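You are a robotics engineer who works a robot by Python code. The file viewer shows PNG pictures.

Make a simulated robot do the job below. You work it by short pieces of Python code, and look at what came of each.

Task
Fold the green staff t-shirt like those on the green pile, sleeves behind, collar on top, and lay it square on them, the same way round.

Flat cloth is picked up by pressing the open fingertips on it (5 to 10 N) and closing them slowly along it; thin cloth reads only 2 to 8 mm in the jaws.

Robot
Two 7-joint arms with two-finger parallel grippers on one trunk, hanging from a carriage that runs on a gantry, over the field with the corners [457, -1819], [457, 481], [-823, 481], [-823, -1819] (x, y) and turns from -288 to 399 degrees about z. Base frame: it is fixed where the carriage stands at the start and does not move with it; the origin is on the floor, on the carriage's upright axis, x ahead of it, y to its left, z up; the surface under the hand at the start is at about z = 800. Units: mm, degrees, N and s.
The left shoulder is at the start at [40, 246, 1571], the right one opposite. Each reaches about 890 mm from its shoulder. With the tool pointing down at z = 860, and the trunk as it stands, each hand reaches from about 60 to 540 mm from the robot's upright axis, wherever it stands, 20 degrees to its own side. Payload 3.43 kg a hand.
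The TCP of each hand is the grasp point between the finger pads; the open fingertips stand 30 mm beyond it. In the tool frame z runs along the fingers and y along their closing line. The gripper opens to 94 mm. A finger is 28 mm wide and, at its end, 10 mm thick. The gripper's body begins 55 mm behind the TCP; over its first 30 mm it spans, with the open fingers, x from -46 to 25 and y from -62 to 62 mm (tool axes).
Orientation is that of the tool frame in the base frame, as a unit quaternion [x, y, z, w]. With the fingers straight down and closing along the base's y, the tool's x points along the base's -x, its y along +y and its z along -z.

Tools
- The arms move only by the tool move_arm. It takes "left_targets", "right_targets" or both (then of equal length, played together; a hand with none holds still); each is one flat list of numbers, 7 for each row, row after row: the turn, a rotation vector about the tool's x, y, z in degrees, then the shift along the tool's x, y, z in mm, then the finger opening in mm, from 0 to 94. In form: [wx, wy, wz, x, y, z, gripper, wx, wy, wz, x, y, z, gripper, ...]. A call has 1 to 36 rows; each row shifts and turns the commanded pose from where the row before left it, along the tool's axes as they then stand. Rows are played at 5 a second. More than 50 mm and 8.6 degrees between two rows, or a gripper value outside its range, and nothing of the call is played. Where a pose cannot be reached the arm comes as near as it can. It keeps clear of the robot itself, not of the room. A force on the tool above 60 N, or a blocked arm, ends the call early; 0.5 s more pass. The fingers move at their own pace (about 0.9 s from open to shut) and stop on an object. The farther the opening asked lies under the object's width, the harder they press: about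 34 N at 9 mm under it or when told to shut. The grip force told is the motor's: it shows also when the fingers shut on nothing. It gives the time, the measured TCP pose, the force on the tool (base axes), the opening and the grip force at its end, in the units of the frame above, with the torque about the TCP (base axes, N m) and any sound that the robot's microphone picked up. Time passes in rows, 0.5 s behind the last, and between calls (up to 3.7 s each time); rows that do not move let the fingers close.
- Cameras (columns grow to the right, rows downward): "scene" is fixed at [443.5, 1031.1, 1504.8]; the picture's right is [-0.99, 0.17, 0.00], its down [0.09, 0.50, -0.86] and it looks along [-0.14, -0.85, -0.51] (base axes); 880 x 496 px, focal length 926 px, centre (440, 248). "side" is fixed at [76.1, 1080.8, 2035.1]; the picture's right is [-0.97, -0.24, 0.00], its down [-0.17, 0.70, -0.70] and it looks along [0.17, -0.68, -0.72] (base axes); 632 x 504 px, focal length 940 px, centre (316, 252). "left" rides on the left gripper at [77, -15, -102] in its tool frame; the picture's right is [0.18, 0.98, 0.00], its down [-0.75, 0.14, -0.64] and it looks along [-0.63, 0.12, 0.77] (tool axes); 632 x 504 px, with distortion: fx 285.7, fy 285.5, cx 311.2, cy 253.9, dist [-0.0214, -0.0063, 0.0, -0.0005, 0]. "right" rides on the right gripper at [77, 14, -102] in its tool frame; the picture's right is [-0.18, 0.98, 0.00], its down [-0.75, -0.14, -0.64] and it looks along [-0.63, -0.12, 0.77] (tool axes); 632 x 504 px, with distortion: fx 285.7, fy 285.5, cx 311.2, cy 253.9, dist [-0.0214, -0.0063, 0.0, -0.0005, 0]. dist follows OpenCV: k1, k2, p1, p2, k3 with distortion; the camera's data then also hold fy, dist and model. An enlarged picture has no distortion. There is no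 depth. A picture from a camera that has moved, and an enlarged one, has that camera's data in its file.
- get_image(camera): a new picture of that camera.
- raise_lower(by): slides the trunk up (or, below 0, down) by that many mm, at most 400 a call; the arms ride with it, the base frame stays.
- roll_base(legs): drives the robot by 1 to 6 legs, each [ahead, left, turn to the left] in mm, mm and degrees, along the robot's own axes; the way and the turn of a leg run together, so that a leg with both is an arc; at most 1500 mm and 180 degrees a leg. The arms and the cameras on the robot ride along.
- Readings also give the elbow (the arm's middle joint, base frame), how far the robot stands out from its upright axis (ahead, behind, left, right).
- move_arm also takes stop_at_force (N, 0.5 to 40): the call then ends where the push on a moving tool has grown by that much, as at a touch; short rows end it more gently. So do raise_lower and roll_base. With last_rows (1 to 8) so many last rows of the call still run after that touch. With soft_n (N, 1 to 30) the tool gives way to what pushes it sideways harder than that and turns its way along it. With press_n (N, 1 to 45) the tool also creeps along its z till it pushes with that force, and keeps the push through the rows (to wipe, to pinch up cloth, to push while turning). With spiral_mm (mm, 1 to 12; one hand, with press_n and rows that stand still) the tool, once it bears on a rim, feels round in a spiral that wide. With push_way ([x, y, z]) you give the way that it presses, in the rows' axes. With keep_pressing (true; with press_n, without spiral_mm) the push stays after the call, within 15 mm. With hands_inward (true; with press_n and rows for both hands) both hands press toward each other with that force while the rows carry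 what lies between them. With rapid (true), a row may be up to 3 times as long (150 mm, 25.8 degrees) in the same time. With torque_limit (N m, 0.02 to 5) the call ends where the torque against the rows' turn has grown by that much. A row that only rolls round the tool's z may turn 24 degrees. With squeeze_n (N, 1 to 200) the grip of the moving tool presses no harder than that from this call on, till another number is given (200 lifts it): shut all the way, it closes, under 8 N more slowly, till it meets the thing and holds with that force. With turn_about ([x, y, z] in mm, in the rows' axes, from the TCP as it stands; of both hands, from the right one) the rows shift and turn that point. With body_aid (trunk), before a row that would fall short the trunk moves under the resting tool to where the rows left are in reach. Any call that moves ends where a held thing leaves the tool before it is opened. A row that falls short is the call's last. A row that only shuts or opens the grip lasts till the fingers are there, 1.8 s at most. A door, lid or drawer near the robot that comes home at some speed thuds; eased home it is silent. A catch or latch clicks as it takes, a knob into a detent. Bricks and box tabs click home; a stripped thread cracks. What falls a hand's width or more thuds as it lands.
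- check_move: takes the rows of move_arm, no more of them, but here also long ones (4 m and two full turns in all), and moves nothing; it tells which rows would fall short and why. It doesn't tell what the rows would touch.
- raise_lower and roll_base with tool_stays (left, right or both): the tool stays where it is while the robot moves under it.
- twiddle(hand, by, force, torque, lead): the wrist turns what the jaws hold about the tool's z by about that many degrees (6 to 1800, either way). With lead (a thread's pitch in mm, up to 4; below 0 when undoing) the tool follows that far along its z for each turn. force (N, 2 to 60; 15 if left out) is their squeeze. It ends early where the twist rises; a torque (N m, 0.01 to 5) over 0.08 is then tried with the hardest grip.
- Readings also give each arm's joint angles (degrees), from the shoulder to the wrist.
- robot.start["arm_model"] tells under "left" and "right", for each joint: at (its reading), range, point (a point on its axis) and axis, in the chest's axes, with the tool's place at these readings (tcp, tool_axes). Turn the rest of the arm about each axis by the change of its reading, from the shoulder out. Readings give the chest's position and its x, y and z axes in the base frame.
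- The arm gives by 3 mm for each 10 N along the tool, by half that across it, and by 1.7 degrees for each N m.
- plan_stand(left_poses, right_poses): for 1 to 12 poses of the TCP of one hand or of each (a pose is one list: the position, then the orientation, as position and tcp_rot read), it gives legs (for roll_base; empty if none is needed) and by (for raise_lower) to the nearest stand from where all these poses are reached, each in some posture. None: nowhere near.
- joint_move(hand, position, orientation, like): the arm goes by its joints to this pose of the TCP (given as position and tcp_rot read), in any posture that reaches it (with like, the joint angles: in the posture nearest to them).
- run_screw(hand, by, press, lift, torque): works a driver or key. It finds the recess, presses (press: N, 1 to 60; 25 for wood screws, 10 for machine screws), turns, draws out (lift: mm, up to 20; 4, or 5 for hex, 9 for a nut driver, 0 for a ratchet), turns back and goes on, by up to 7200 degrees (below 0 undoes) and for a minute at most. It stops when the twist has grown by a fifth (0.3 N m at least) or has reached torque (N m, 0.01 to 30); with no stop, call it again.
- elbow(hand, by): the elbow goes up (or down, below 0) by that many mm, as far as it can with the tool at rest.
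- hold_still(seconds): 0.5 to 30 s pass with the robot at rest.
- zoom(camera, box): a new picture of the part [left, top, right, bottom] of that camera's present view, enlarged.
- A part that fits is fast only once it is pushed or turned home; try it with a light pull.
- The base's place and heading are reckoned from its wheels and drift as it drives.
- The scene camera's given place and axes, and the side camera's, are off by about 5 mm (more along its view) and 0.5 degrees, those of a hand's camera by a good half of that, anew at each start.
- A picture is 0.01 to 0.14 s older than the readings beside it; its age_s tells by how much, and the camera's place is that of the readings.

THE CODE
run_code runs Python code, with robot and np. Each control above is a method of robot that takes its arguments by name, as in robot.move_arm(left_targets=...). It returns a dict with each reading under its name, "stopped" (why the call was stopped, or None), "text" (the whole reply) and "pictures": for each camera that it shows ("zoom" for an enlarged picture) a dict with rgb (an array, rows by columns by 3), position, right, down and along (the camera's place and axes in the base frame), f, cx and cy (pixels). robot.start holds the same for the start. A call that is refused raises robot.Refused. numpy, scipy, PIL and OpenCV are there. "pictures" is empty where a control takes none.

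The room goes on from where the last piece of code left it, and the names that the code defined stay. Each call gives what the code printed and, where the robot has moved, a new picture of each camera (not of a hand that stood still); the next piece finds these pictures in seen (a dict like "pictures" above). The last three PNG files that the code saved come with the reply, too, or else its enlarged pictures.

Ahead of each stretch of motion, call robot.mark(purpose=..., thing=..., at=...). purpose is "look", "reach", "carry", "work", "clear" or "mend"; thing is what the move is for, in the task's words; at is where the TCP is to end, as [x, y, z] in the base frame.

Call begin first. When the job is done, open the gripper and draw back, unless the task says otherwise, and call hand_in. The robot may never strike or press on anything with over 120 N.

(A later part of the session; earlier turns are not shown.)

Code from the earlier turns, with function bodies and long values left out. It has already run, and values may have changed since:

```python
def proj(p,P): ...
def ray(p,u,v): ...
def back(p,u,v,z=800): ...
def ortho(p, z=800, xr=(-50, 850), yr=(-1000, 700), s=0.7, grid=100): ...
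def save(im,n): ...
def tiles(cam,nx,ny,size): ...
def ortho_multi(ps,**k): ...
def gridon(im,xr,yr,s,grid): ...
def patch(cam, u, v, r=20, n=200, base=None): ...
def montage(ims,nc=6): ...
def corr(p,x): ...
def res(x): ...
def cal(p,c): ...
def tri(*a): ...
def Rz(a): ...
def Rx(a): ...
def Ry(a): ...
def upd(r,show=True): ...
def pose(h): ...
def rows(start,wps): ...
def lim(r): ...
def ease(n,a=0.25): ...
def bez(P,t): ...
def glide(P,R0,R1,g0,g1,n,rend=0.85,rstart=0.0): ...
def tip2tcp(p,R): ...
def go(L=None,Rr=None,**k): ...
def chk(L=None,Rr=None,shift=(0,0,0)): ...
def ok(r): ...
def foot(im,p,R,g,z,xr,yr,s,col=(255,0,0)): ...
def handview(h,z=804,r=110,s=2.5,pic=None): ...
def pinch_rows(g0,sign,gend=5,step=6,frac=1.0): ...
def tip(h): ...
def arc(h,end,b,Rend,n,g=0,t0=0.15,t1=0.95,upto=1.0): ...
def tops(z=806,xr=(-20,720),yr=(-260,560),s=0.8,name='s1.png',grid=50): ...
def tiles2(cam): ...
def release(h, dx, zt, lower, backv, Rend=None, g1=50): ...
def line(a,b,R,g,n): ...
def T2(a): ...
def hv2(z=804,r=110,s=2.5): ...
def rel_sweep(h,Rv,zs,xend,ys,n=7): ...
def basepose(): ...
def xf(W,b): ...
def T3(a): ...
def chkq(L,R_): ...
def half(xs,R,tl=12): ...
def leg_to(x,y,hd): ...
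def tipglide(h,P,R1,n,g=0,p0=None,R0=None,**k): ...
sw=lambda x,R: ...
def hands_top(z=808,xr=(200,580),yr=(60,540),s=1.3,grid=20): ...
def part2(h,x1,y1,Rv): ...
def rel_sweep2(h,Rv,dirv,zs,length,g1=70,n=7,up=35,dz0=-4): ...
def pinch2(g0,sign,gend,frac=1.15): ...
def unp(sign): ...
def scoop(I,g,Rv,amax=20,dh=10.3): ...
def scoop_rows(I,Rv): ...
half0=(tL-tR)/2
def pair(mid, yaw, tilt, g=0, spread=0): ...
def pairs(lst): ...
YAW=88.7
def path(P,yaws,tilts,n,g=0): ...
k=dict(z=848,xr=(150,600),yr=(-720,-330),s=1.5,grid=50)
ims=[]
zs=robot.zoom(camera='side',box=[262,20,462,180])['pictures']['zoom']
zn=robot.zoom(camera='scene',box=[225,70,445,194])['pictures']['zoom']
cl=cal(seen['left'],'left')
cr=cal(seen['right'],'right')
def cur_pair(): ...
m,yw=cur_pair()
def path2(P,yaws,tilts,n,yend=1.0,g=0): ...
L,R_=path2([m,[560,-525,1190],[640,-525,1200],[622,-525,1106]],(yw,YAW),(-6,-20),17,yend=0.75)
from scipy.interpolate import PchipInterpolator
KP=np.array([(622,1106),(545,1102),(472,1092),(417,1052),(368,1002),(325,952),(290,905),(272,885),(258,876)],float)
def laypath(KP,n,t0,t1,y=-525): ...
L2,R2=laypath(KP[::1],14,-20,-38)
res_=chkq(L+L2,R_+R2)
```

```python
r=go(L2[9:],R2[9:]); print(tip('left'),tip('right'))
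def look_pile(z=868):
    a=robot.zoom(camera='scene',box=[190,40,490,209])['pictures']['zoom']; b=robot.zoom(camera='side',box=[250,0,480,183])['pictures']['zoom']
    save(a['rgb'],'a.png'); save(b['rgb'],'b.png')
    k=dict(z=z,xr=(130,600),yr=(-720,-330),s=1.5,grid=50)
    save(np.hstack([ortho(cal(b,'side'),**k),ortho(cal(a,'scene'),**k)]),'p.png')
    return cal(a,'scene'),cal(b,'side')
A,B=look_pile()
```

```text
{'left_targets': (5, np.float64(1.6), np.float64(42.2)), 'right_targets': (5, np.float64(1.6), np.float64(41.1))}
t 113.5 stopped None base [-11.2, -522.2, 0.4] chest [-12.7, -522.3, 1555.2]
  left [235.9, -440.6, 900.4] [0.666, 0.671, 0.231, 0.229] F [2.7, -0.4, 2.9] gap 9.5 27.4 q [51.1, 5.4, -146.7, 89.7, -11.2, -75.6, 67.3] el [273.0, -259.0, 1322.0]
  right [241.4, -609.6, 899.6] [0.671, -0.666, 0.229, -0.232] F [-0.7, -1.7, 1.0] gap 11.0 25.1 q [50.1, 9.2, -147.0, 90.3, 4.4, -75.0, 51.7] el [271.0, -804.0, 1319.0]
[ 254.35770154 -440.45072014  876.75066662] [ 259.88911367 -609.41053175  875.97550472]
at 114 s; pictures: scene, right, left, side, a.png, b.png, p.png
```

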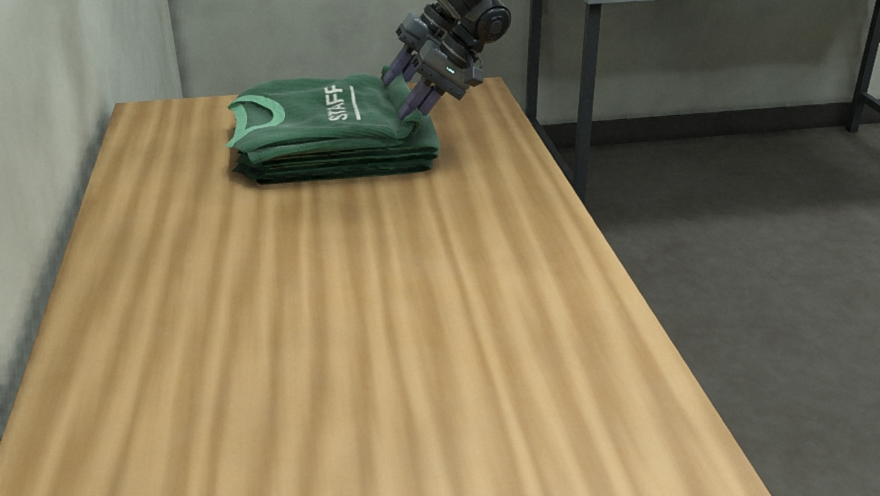

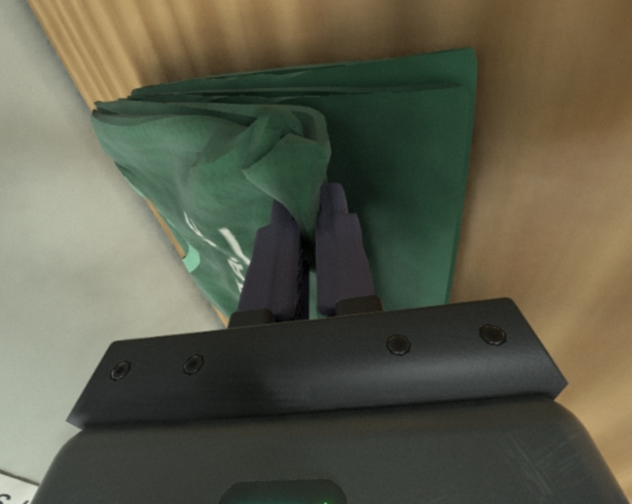

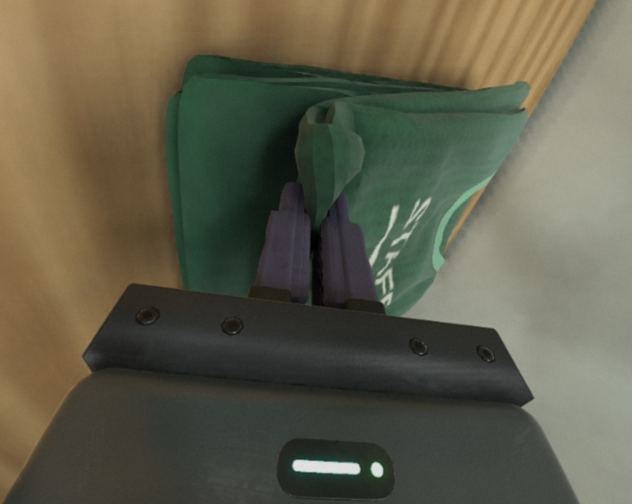

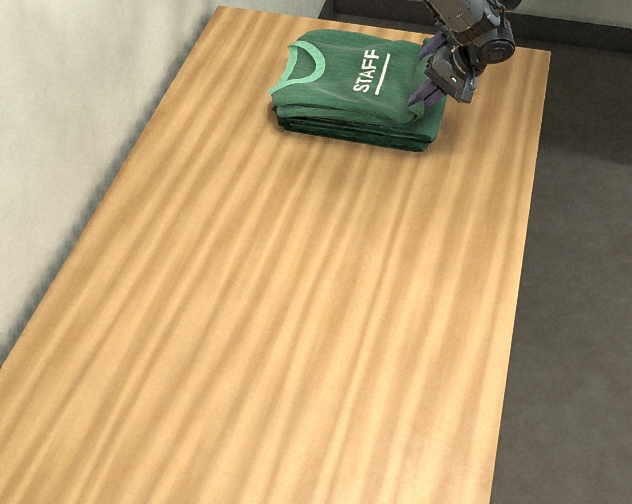

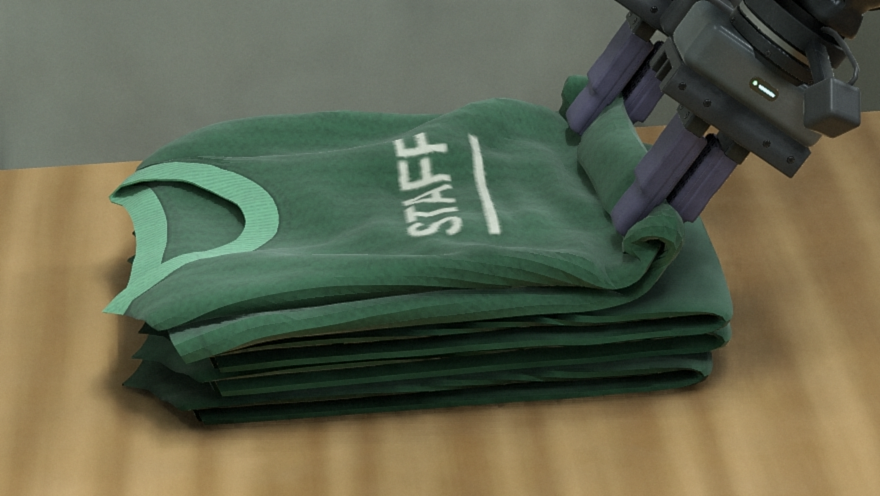

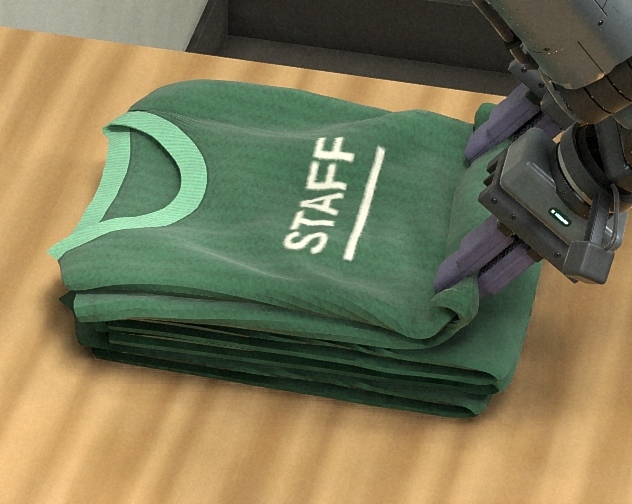

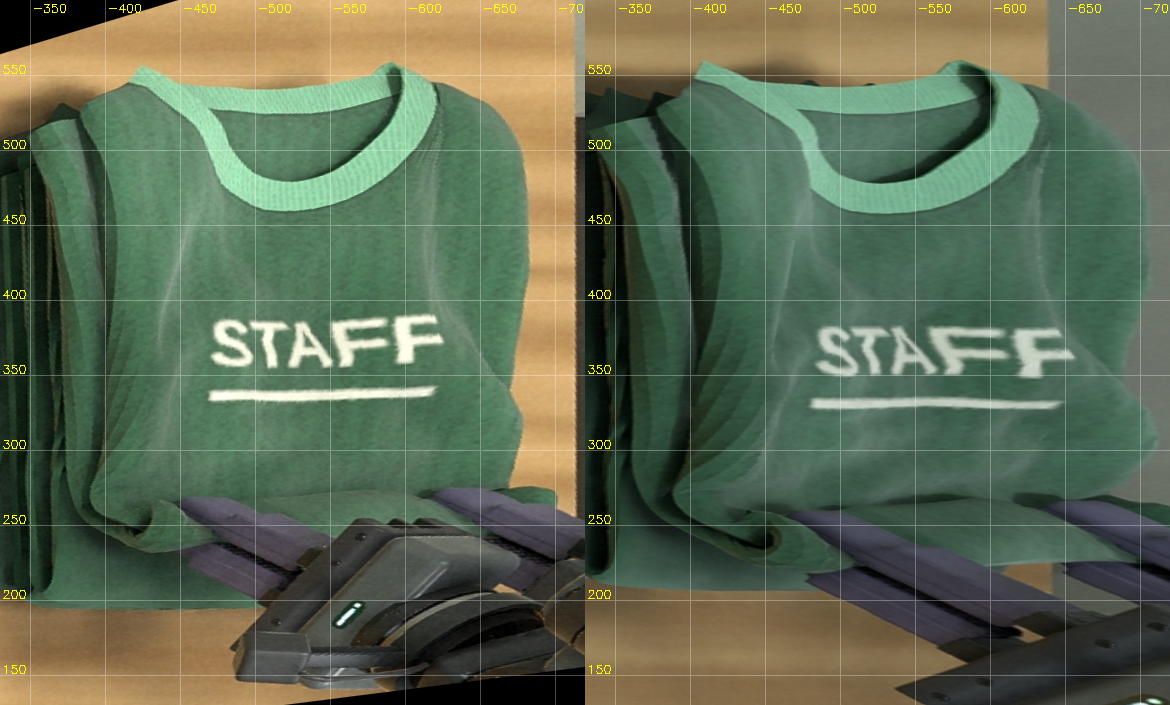

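```python
for n,a,b in[('collar tip near',(104,312),(48,251)),('collar tip far',(110,199),(103,129)),('bar near',(493,234),(349,260)),('bar far',(473,135),(381,147)),('neck front',(278,222),(206,180)),('shoulder near',(160,332),(67,285)),('hem near',(186,362),(75,317)),('pile fold corner',(729,318),(500,376)),('pile bottom hem',(199,422),(97,358))]:
    print(n,tri((A,*a),(B,*b)))
k=dict(z=858,xr=(130,600),yr=(-720,-330),s=1.5,grid=50)
save(np.hstack([ortho(cal(seen[h],h),**k) for h in('left','right')]),'h.png')
save(np.hstack([robot.zoom(camera='left',box=[270,40,550,263])['pictures']['zoom']['rgb'],robot.zoom(camera='right',box=[80,40,360,263])['pictures']['zoom']['rgb']]),'z.png')
```

```text
collar tip near (array([ 561.6, -445.8,  851.1]), [array([-0.5, -0.2]), array([0.4, 0.3])])
collar tip far (array([ 561.4, -603.6,  857.4]), [array([-0.6, -0.3]), array([0.5, 0.4])])
bar near (array([ 333.5, -458.7,  876.4]), [array([1. , 0.8]), array([-0.6, -0.8])])
bar far (array([ 334.2, -585. ,  891. ]), [array([-0.5, -0.2]), array([0.4, 0.3])])
neck front (array([ 461.7, -551.7,  858. ]), [array([-5.4, -3.6]), array([3.6, 3.6])])
shoulder near (array([ 530.2, -394.7,  860.7]), [array([-3.9, -2.4]), array([2.5, 2.4])])
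hem near (array([ 516.6, -367.8,  853.7]), [array([-4.1, -2.6]), array([2.6, 2.6])])
pile fold corner (array([ 205.6, -391.9,  843.3]), [array([-1.4, -1. ]), array([0.9, 1.1])])
pile bottom hem (array([ 511.2, -393.3,  800.6]), [array([2.5, 1.8]), array([-1.5, -1.6])])
at 114 s; pictures: h.png, z.png
```

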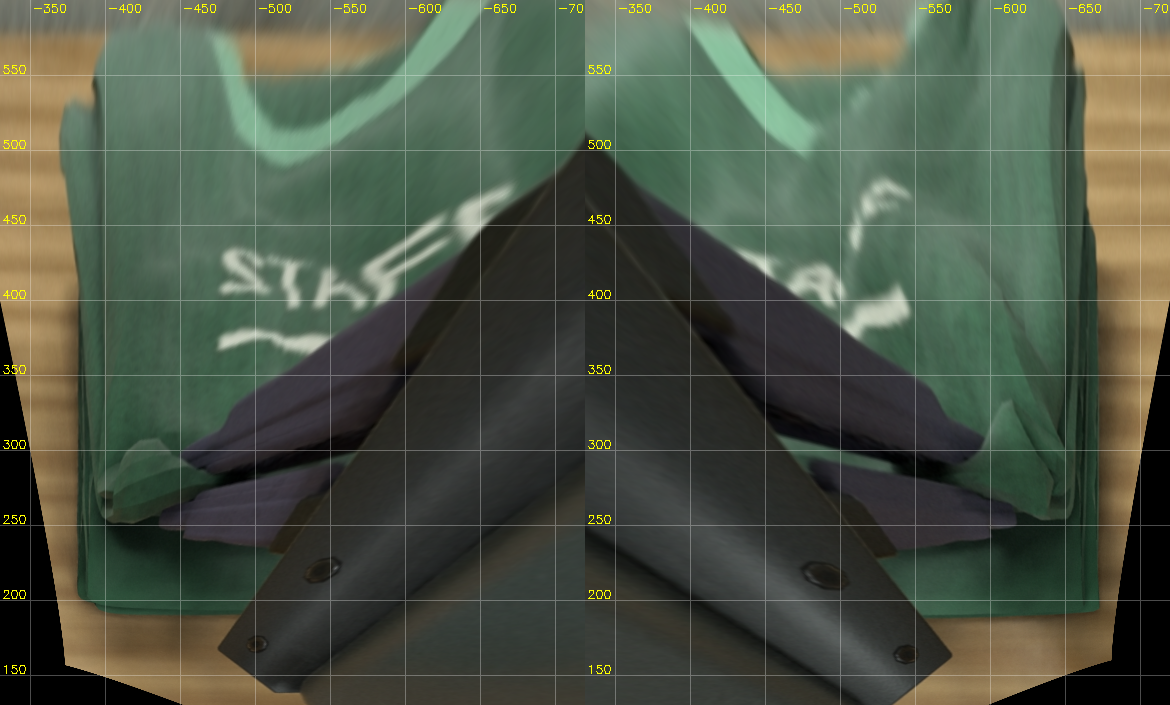

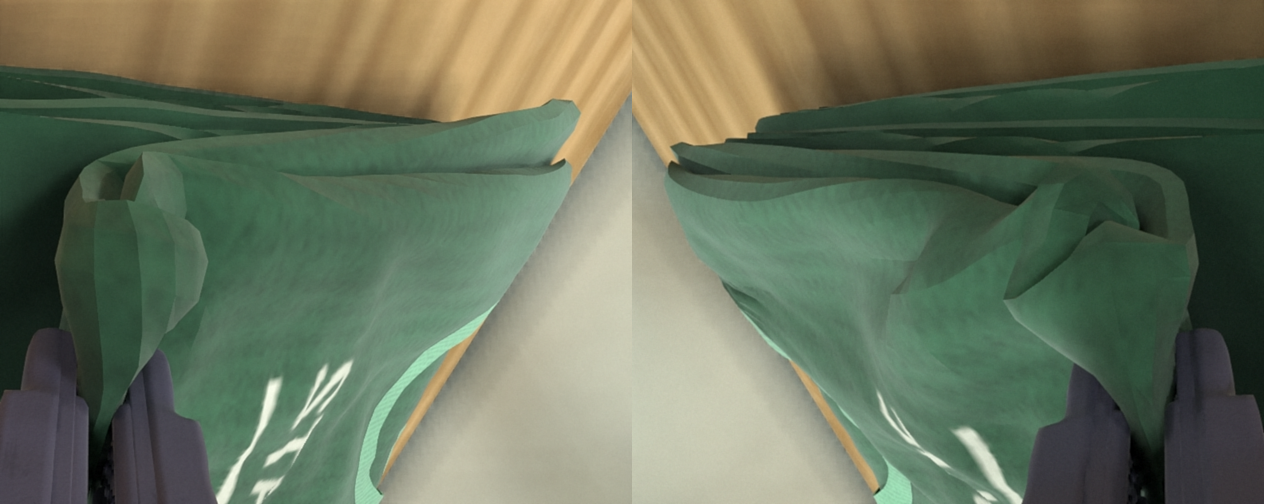

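```python
m,yw=cur_pair(); print(m,yw)
x0=m[0]-5
seq=[((x0,-525,875),YAW,-38,0),((x0+3,-525,880),YAW,-36,24),((x0+2,-525,885),YAW,-30,44),((x0-2,-525,888),YAW,-22,60),((x0-4,-525,888),YAW,-14,72),((x0-4,-525,888),YAW,-8,76)]
L,R_=pairs(seq)
for p,R,g in L:
    print([ (p+R.apply([0,s*(g/2+5),30])).round(0)[[0,2]] for s in(1,-1)])
res_=chkq(L,R_); print(res_)
if res_=='OK':
    robot.mark(purpose='clear',thing='green staff t-shirt: let go on the pile',at=[float(v) for v in L[-1][0]])
    go(L,R_); A,B=look_pile()
```

```text
[ 257.12340761 -524.93062594  876.36308567] 89.06461990473848
[array([254., 878.]), array([246., 872.])]
[array([267., 890.]), array([239., 870.])]
[array([275., 898.]), array([229., 872.])]
[array([280., 901.]), array([215., 875.])]
[array([286., 898.]), array([206., 878.])]
[array([288., 894.]), array([203., 882.])]
OK
{'left_targets': (6, np.float64(8.0), np.float64(6.9)), 'right_targets': (6, np.float64(8.0), np.float64(6.9))}
t 115.4 stopped None base [-11.2, -522.2, 0.4] chest [-12.8, -522.3, 1554.4]
  left [240.9, -440.7, 917.2] [0.706, 0.705, 0.049, 0.049] F [-1.1, -0.7, -0.1] gap 75.6 0.0 q [40.3, 24.8, -104.6, 93.1, -44.5, -52.3, 52.1] el [226.0, -160.0, 1305.0]
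  right [245.9, -609.9, 917.4] [0.706, -0.705, 0.049, -0.05] F [-1.0, -2.5, 0.2] gap 76.0 0.0 q [39.3, 26.7, -103.0, 93.7, -43.4, -52.5, 50.0] el [225.0, -892.0, 1305.0]
at 115 s; pictures: scene, right, left, side, a.png, b.png, p.png
```

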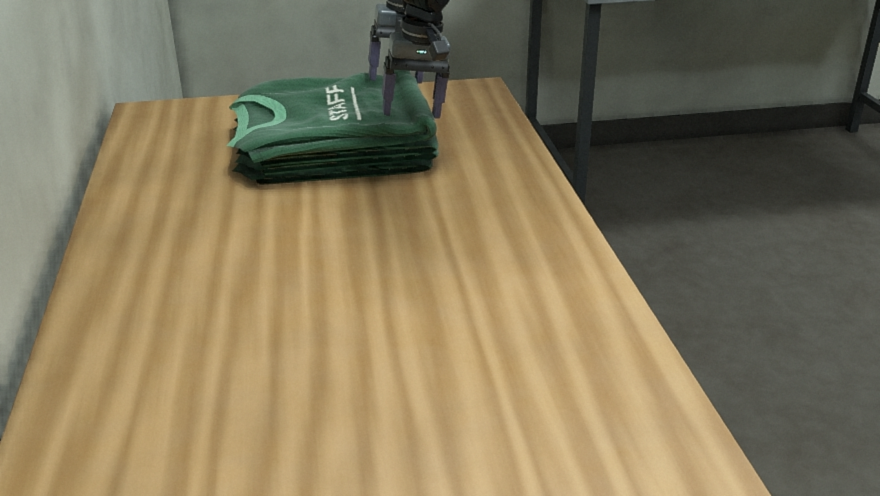

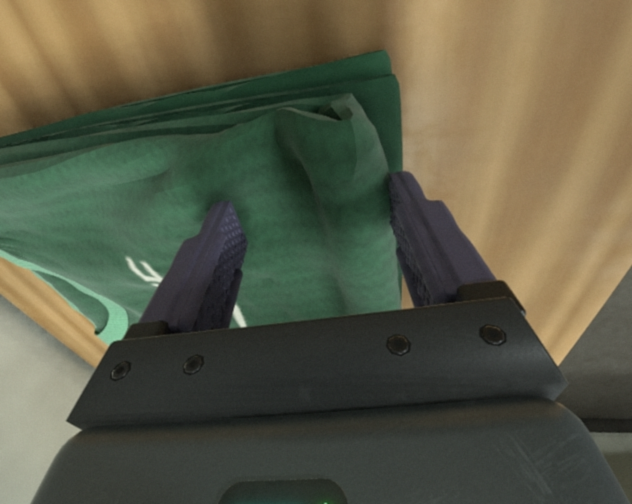

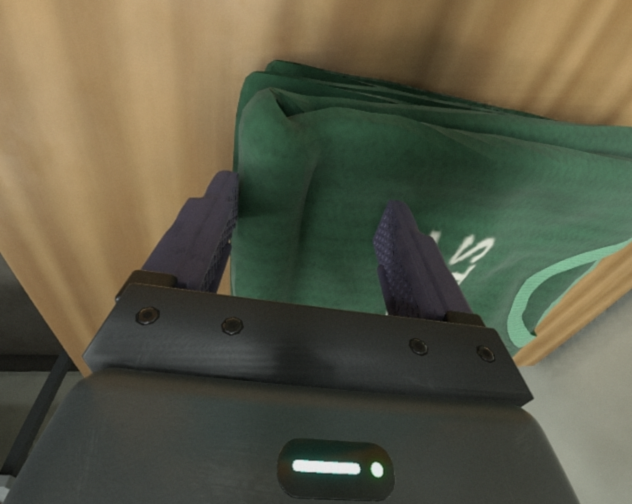

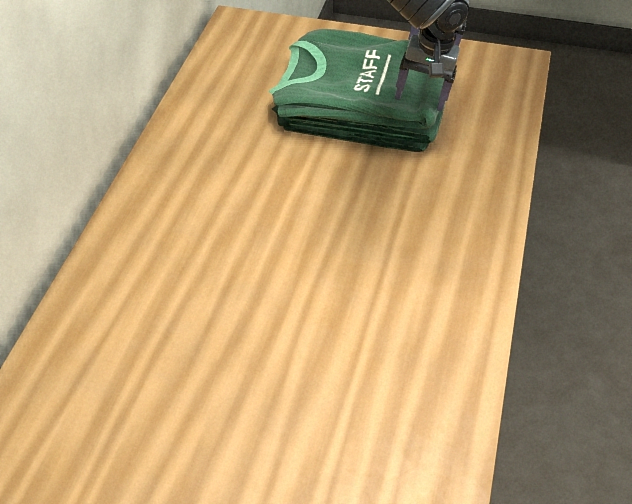

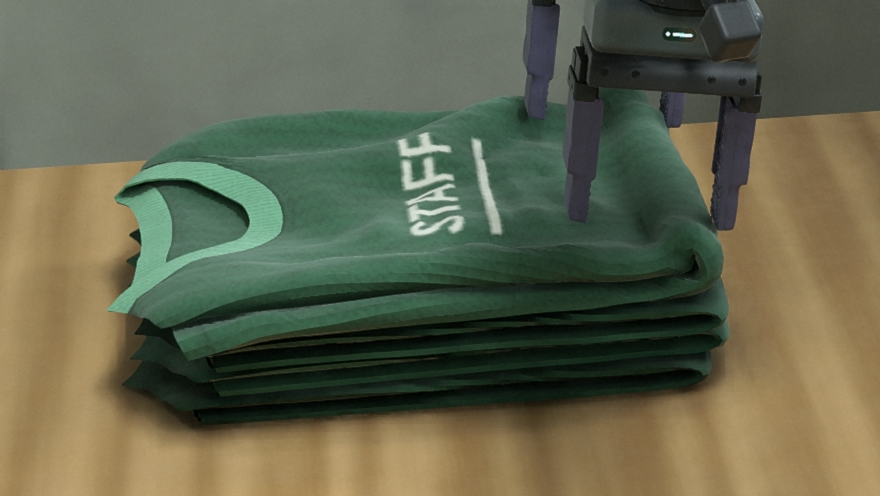

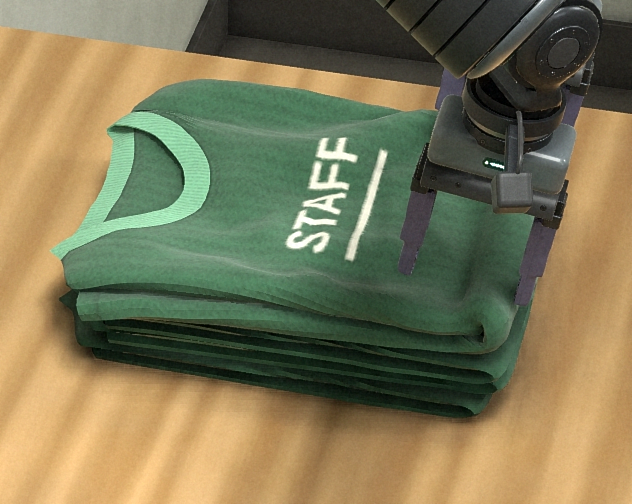

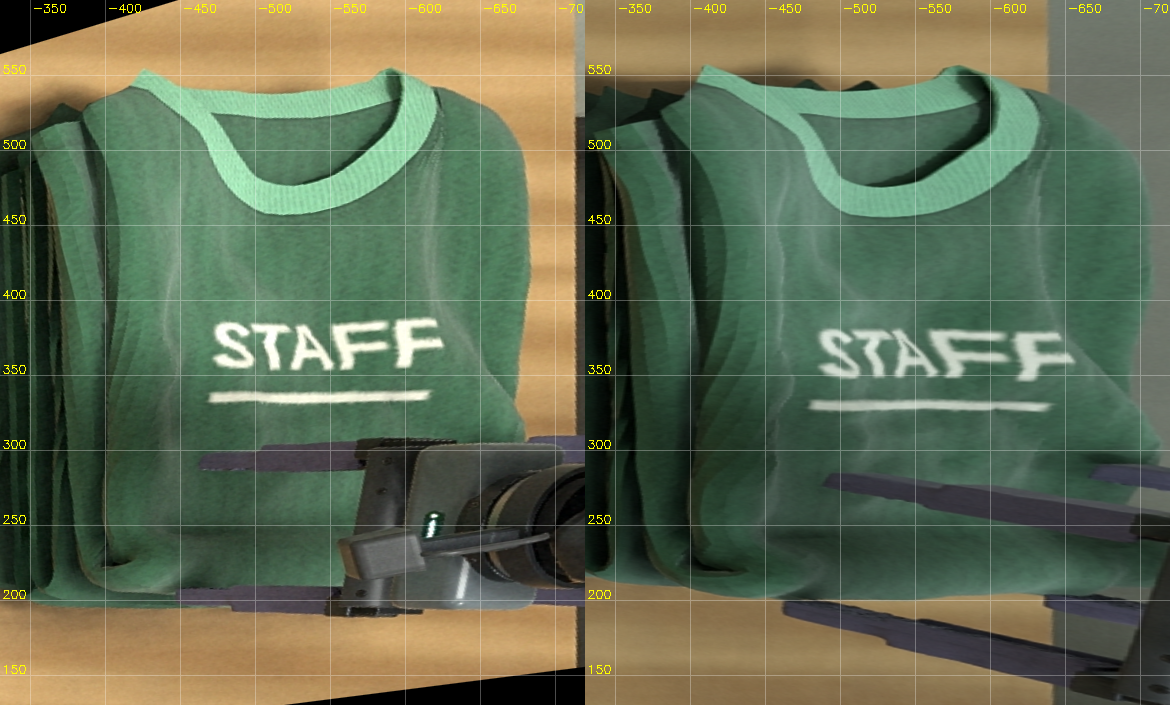

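```python
seq=[((246,-525,880),YAW,-2,76),((238,-525,874),YAW,0,76)]+[((238-12*i,-525,873),YAW,0,76) for i in range(1,8)]+[((142,-525,880),YAW,0,80),((134,-525,900),YAW,0,86),((130,-525,935),YAW,0,94),((130,-525,970),YAW,0,94),((130,-525,990),YAW,0,94)]
L,R_=pairs(seq)
res_=chkq(L,R_); print(res_)
if res_=='OK':
    robot.mark(purpose='clear',thing='green staff t-shirt: smooth the fold and draw back',at=[float(v) for v in L[-1][0]])
    go(L,R_); A,B=look_pile()
```

```text
OK
{'left_targets': (14, np.float64(6.0), np.float64(35.2)), 'right_targets': (14, np.float64(6.0), np.float64(35.2))}
t 118.7 stopped None base [-11.2, -522.2, 0.4] chest [-13.0, -522.3, 1554.9]
  left [127.5, -440.7, 1020.7] [0.705, 0.71, -0.002, -0.001] F [0.0, -0.3, -0.1] gap 93.6 0.1 q [38.7, 24.2, -101.1, 116.6, -82.4, -56.0, 93.2] el [221.0, -164.0, 1300.0]
  right [131.5, -608.7, 1020.5] [0.708, -0.707, -0.001, 0.002] F [-0.5, -0.4, -0.9] gap 94.0 0.0 q [37.1, 25.8, -98.9, 116.8, -83.4, -56.8, 91.9] el [218.0, -886.0, 1298.0]
at 119 s; pictures: scene, right, left, side, a.png, b.png, p.png
```

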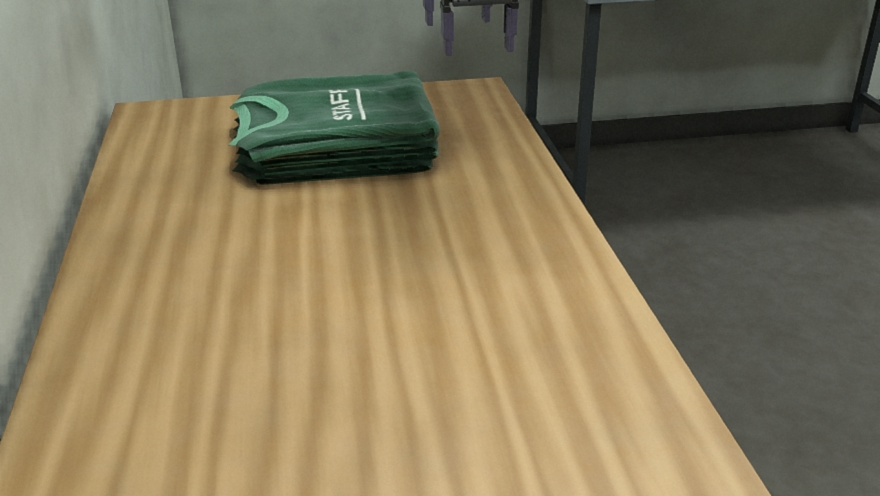

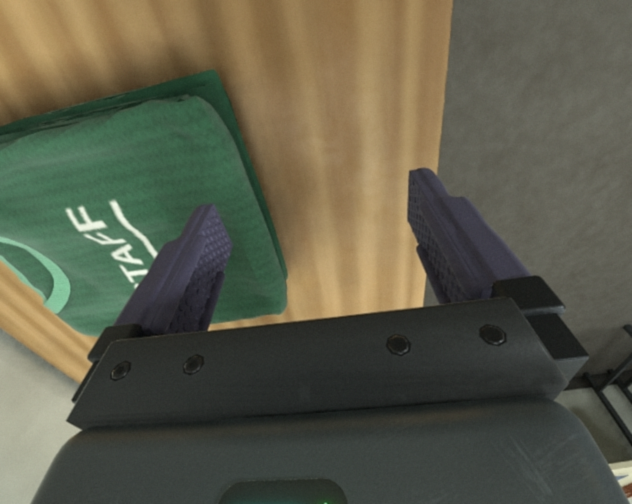

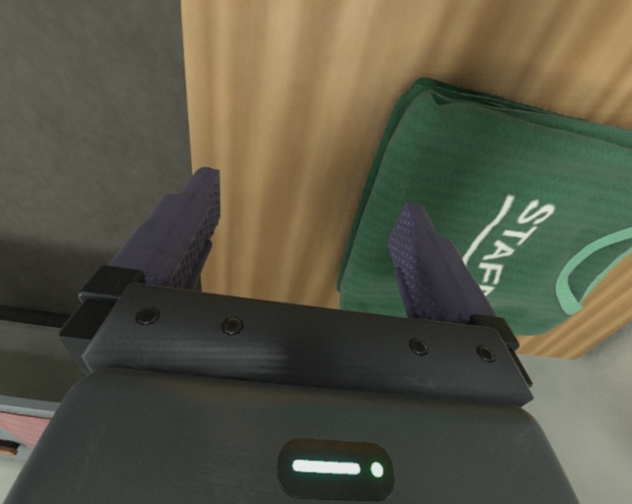

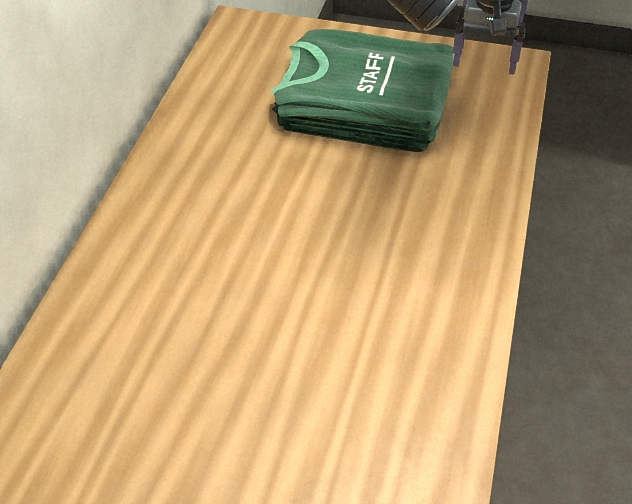

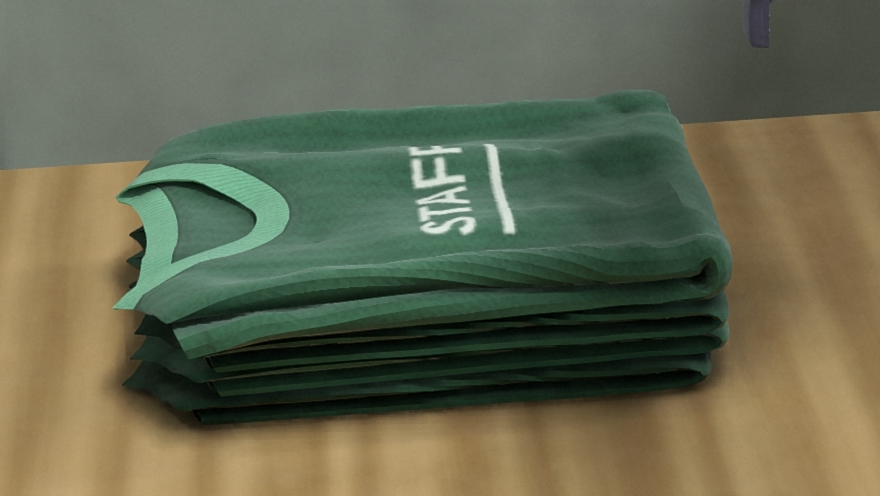

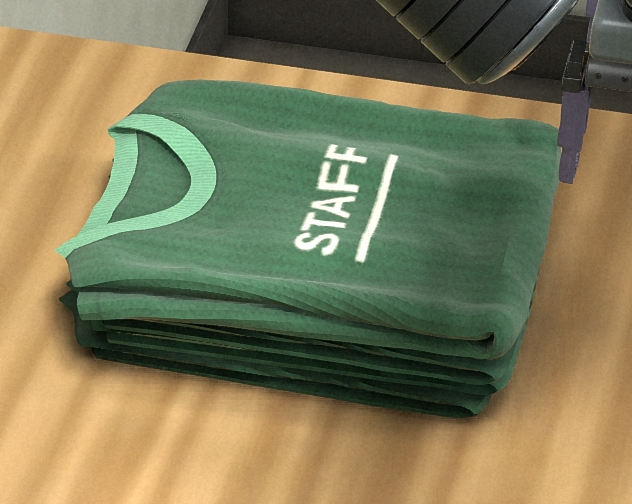

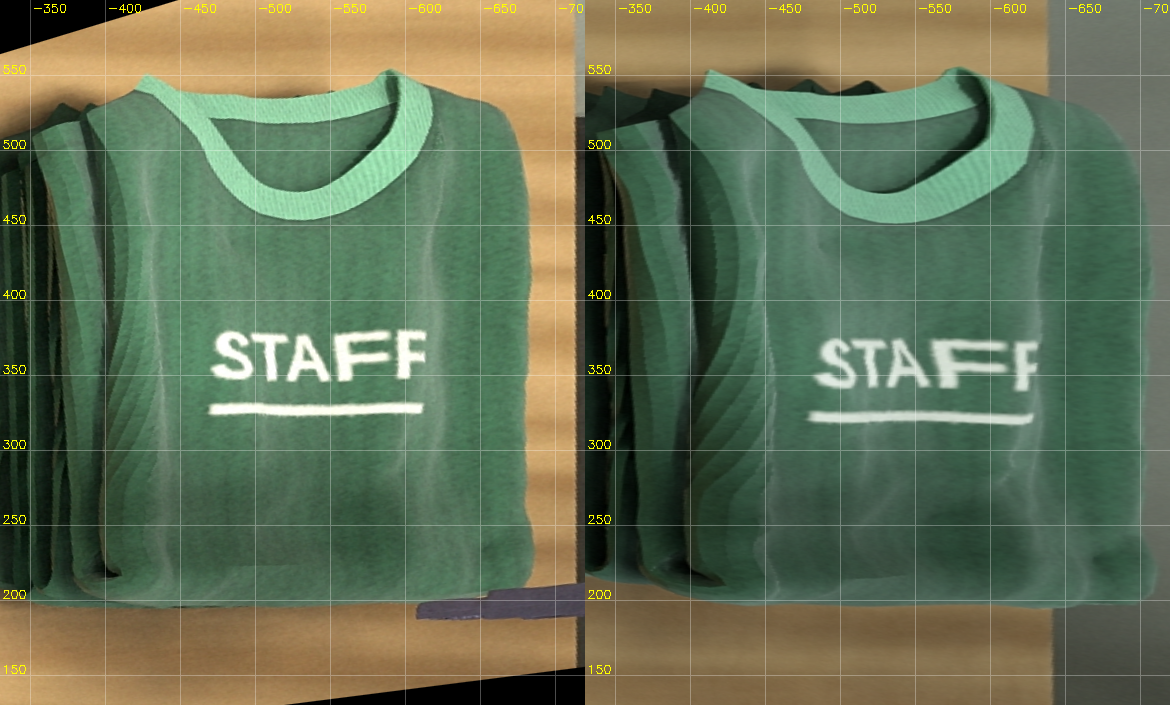

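```python
zl=cal(robot.zoom(camera='left',box=[300,60,632,325])['pictures']['zoom'],'left'); zr=cal(robot.zoom(camera='right',box=[0,60,332,325])['pictures']['zoom'],'right')
save(np.hstack([zl['rgb'],zr['rgb']]),'z.png')
k=dict(z=866,xr=(150,600),yr=(-720,-330),s=1.5,grid=50)
save(np.hstack([ortho(cal(seen[h],h),**k) for h in('left','right')]),'h.png')
for n,a,b in[('collar tip near',(112,307),(55,248)),('collar tip far',(116,199),(108,130)),('bar near',(510,233),(359,262)),('bar far',(491,144),(394,156)),('shoulder near',(172,324),(73,285)),('hem near',(188,360),(77,318)),('fold near',(716,266),(494,335)),('pile bottom hem',(199,422),(97,358))]:
    print(n,tri((A,*a),(B,*b)))
```

```text
collar tip near (array([ 557. , -449. ,  852.4]), [array([-0.5, -0.2]), array([0.4, 0.3])])
collar tip far (array([ 557.7, -604.5,  856.6]), [array([-0.4, -0.1]), array([0.3, 0.2])])
bar near (array([ 324.5, -454. ,  878.8]), [array([-0.2, -0. ]), array([0.2, 0.1])])
bar far (array([ 323.4, -584.8,  884.5]), [array([-0.8, -0.5]), array([0.6, 0.5])])
shoulder near (array([ 522.6, -384.6,  869.5]), [array([-3.9, -2.4]), array([2.5, 2.4])])
hem near (array([ 514.8, -365.4,  855.5]), [array([-3.2, -1.9]), array([2., 2.])])
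fold near (array([ 213.1, -396. ,  875.3]), [array([-2.6, -1.9]), array([1.7, 2. ])])
pile bottom hem (array([ 511.2, -393.3,  800.6]), [array([2.5, 1.8]), array([-1.5, -1.6])])
at 119 s; pictures: z.png, h.png
```

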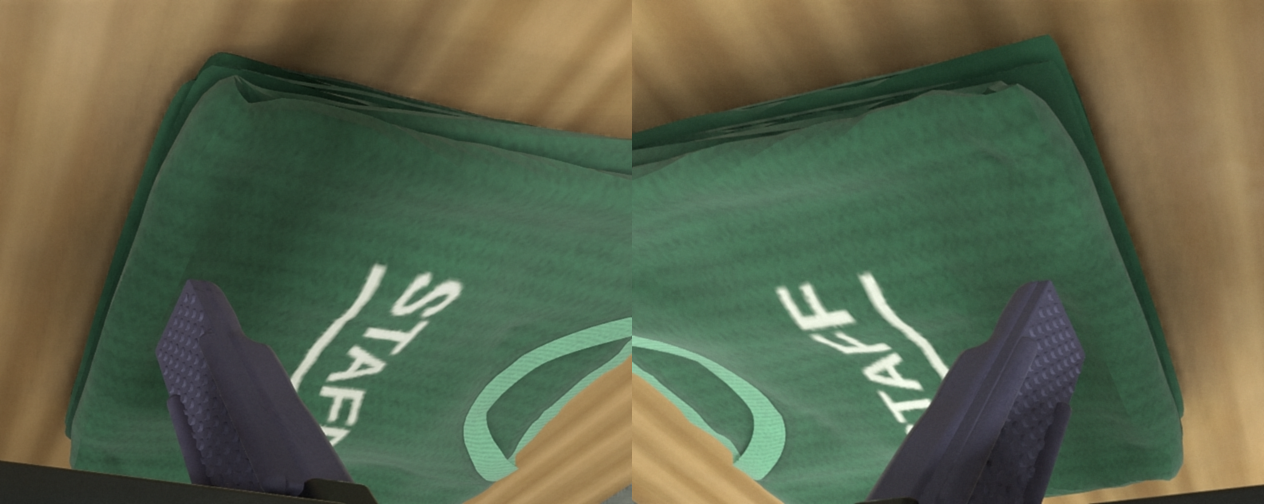

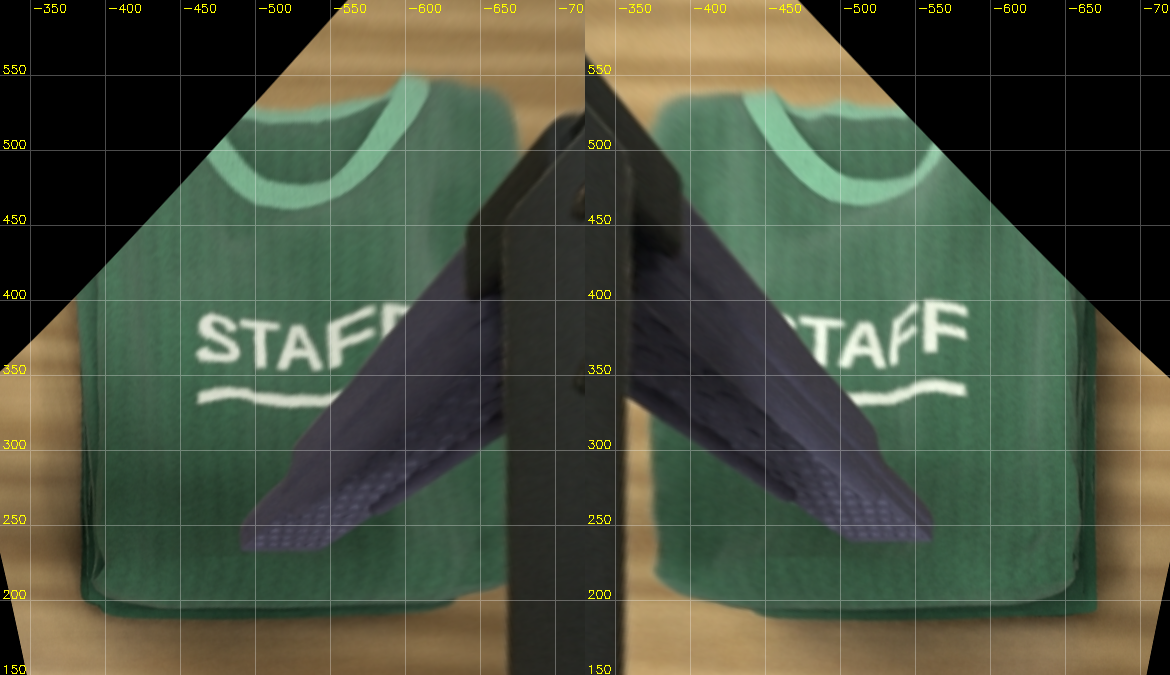

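Request:
hand_in()

```text
Handed in.
```

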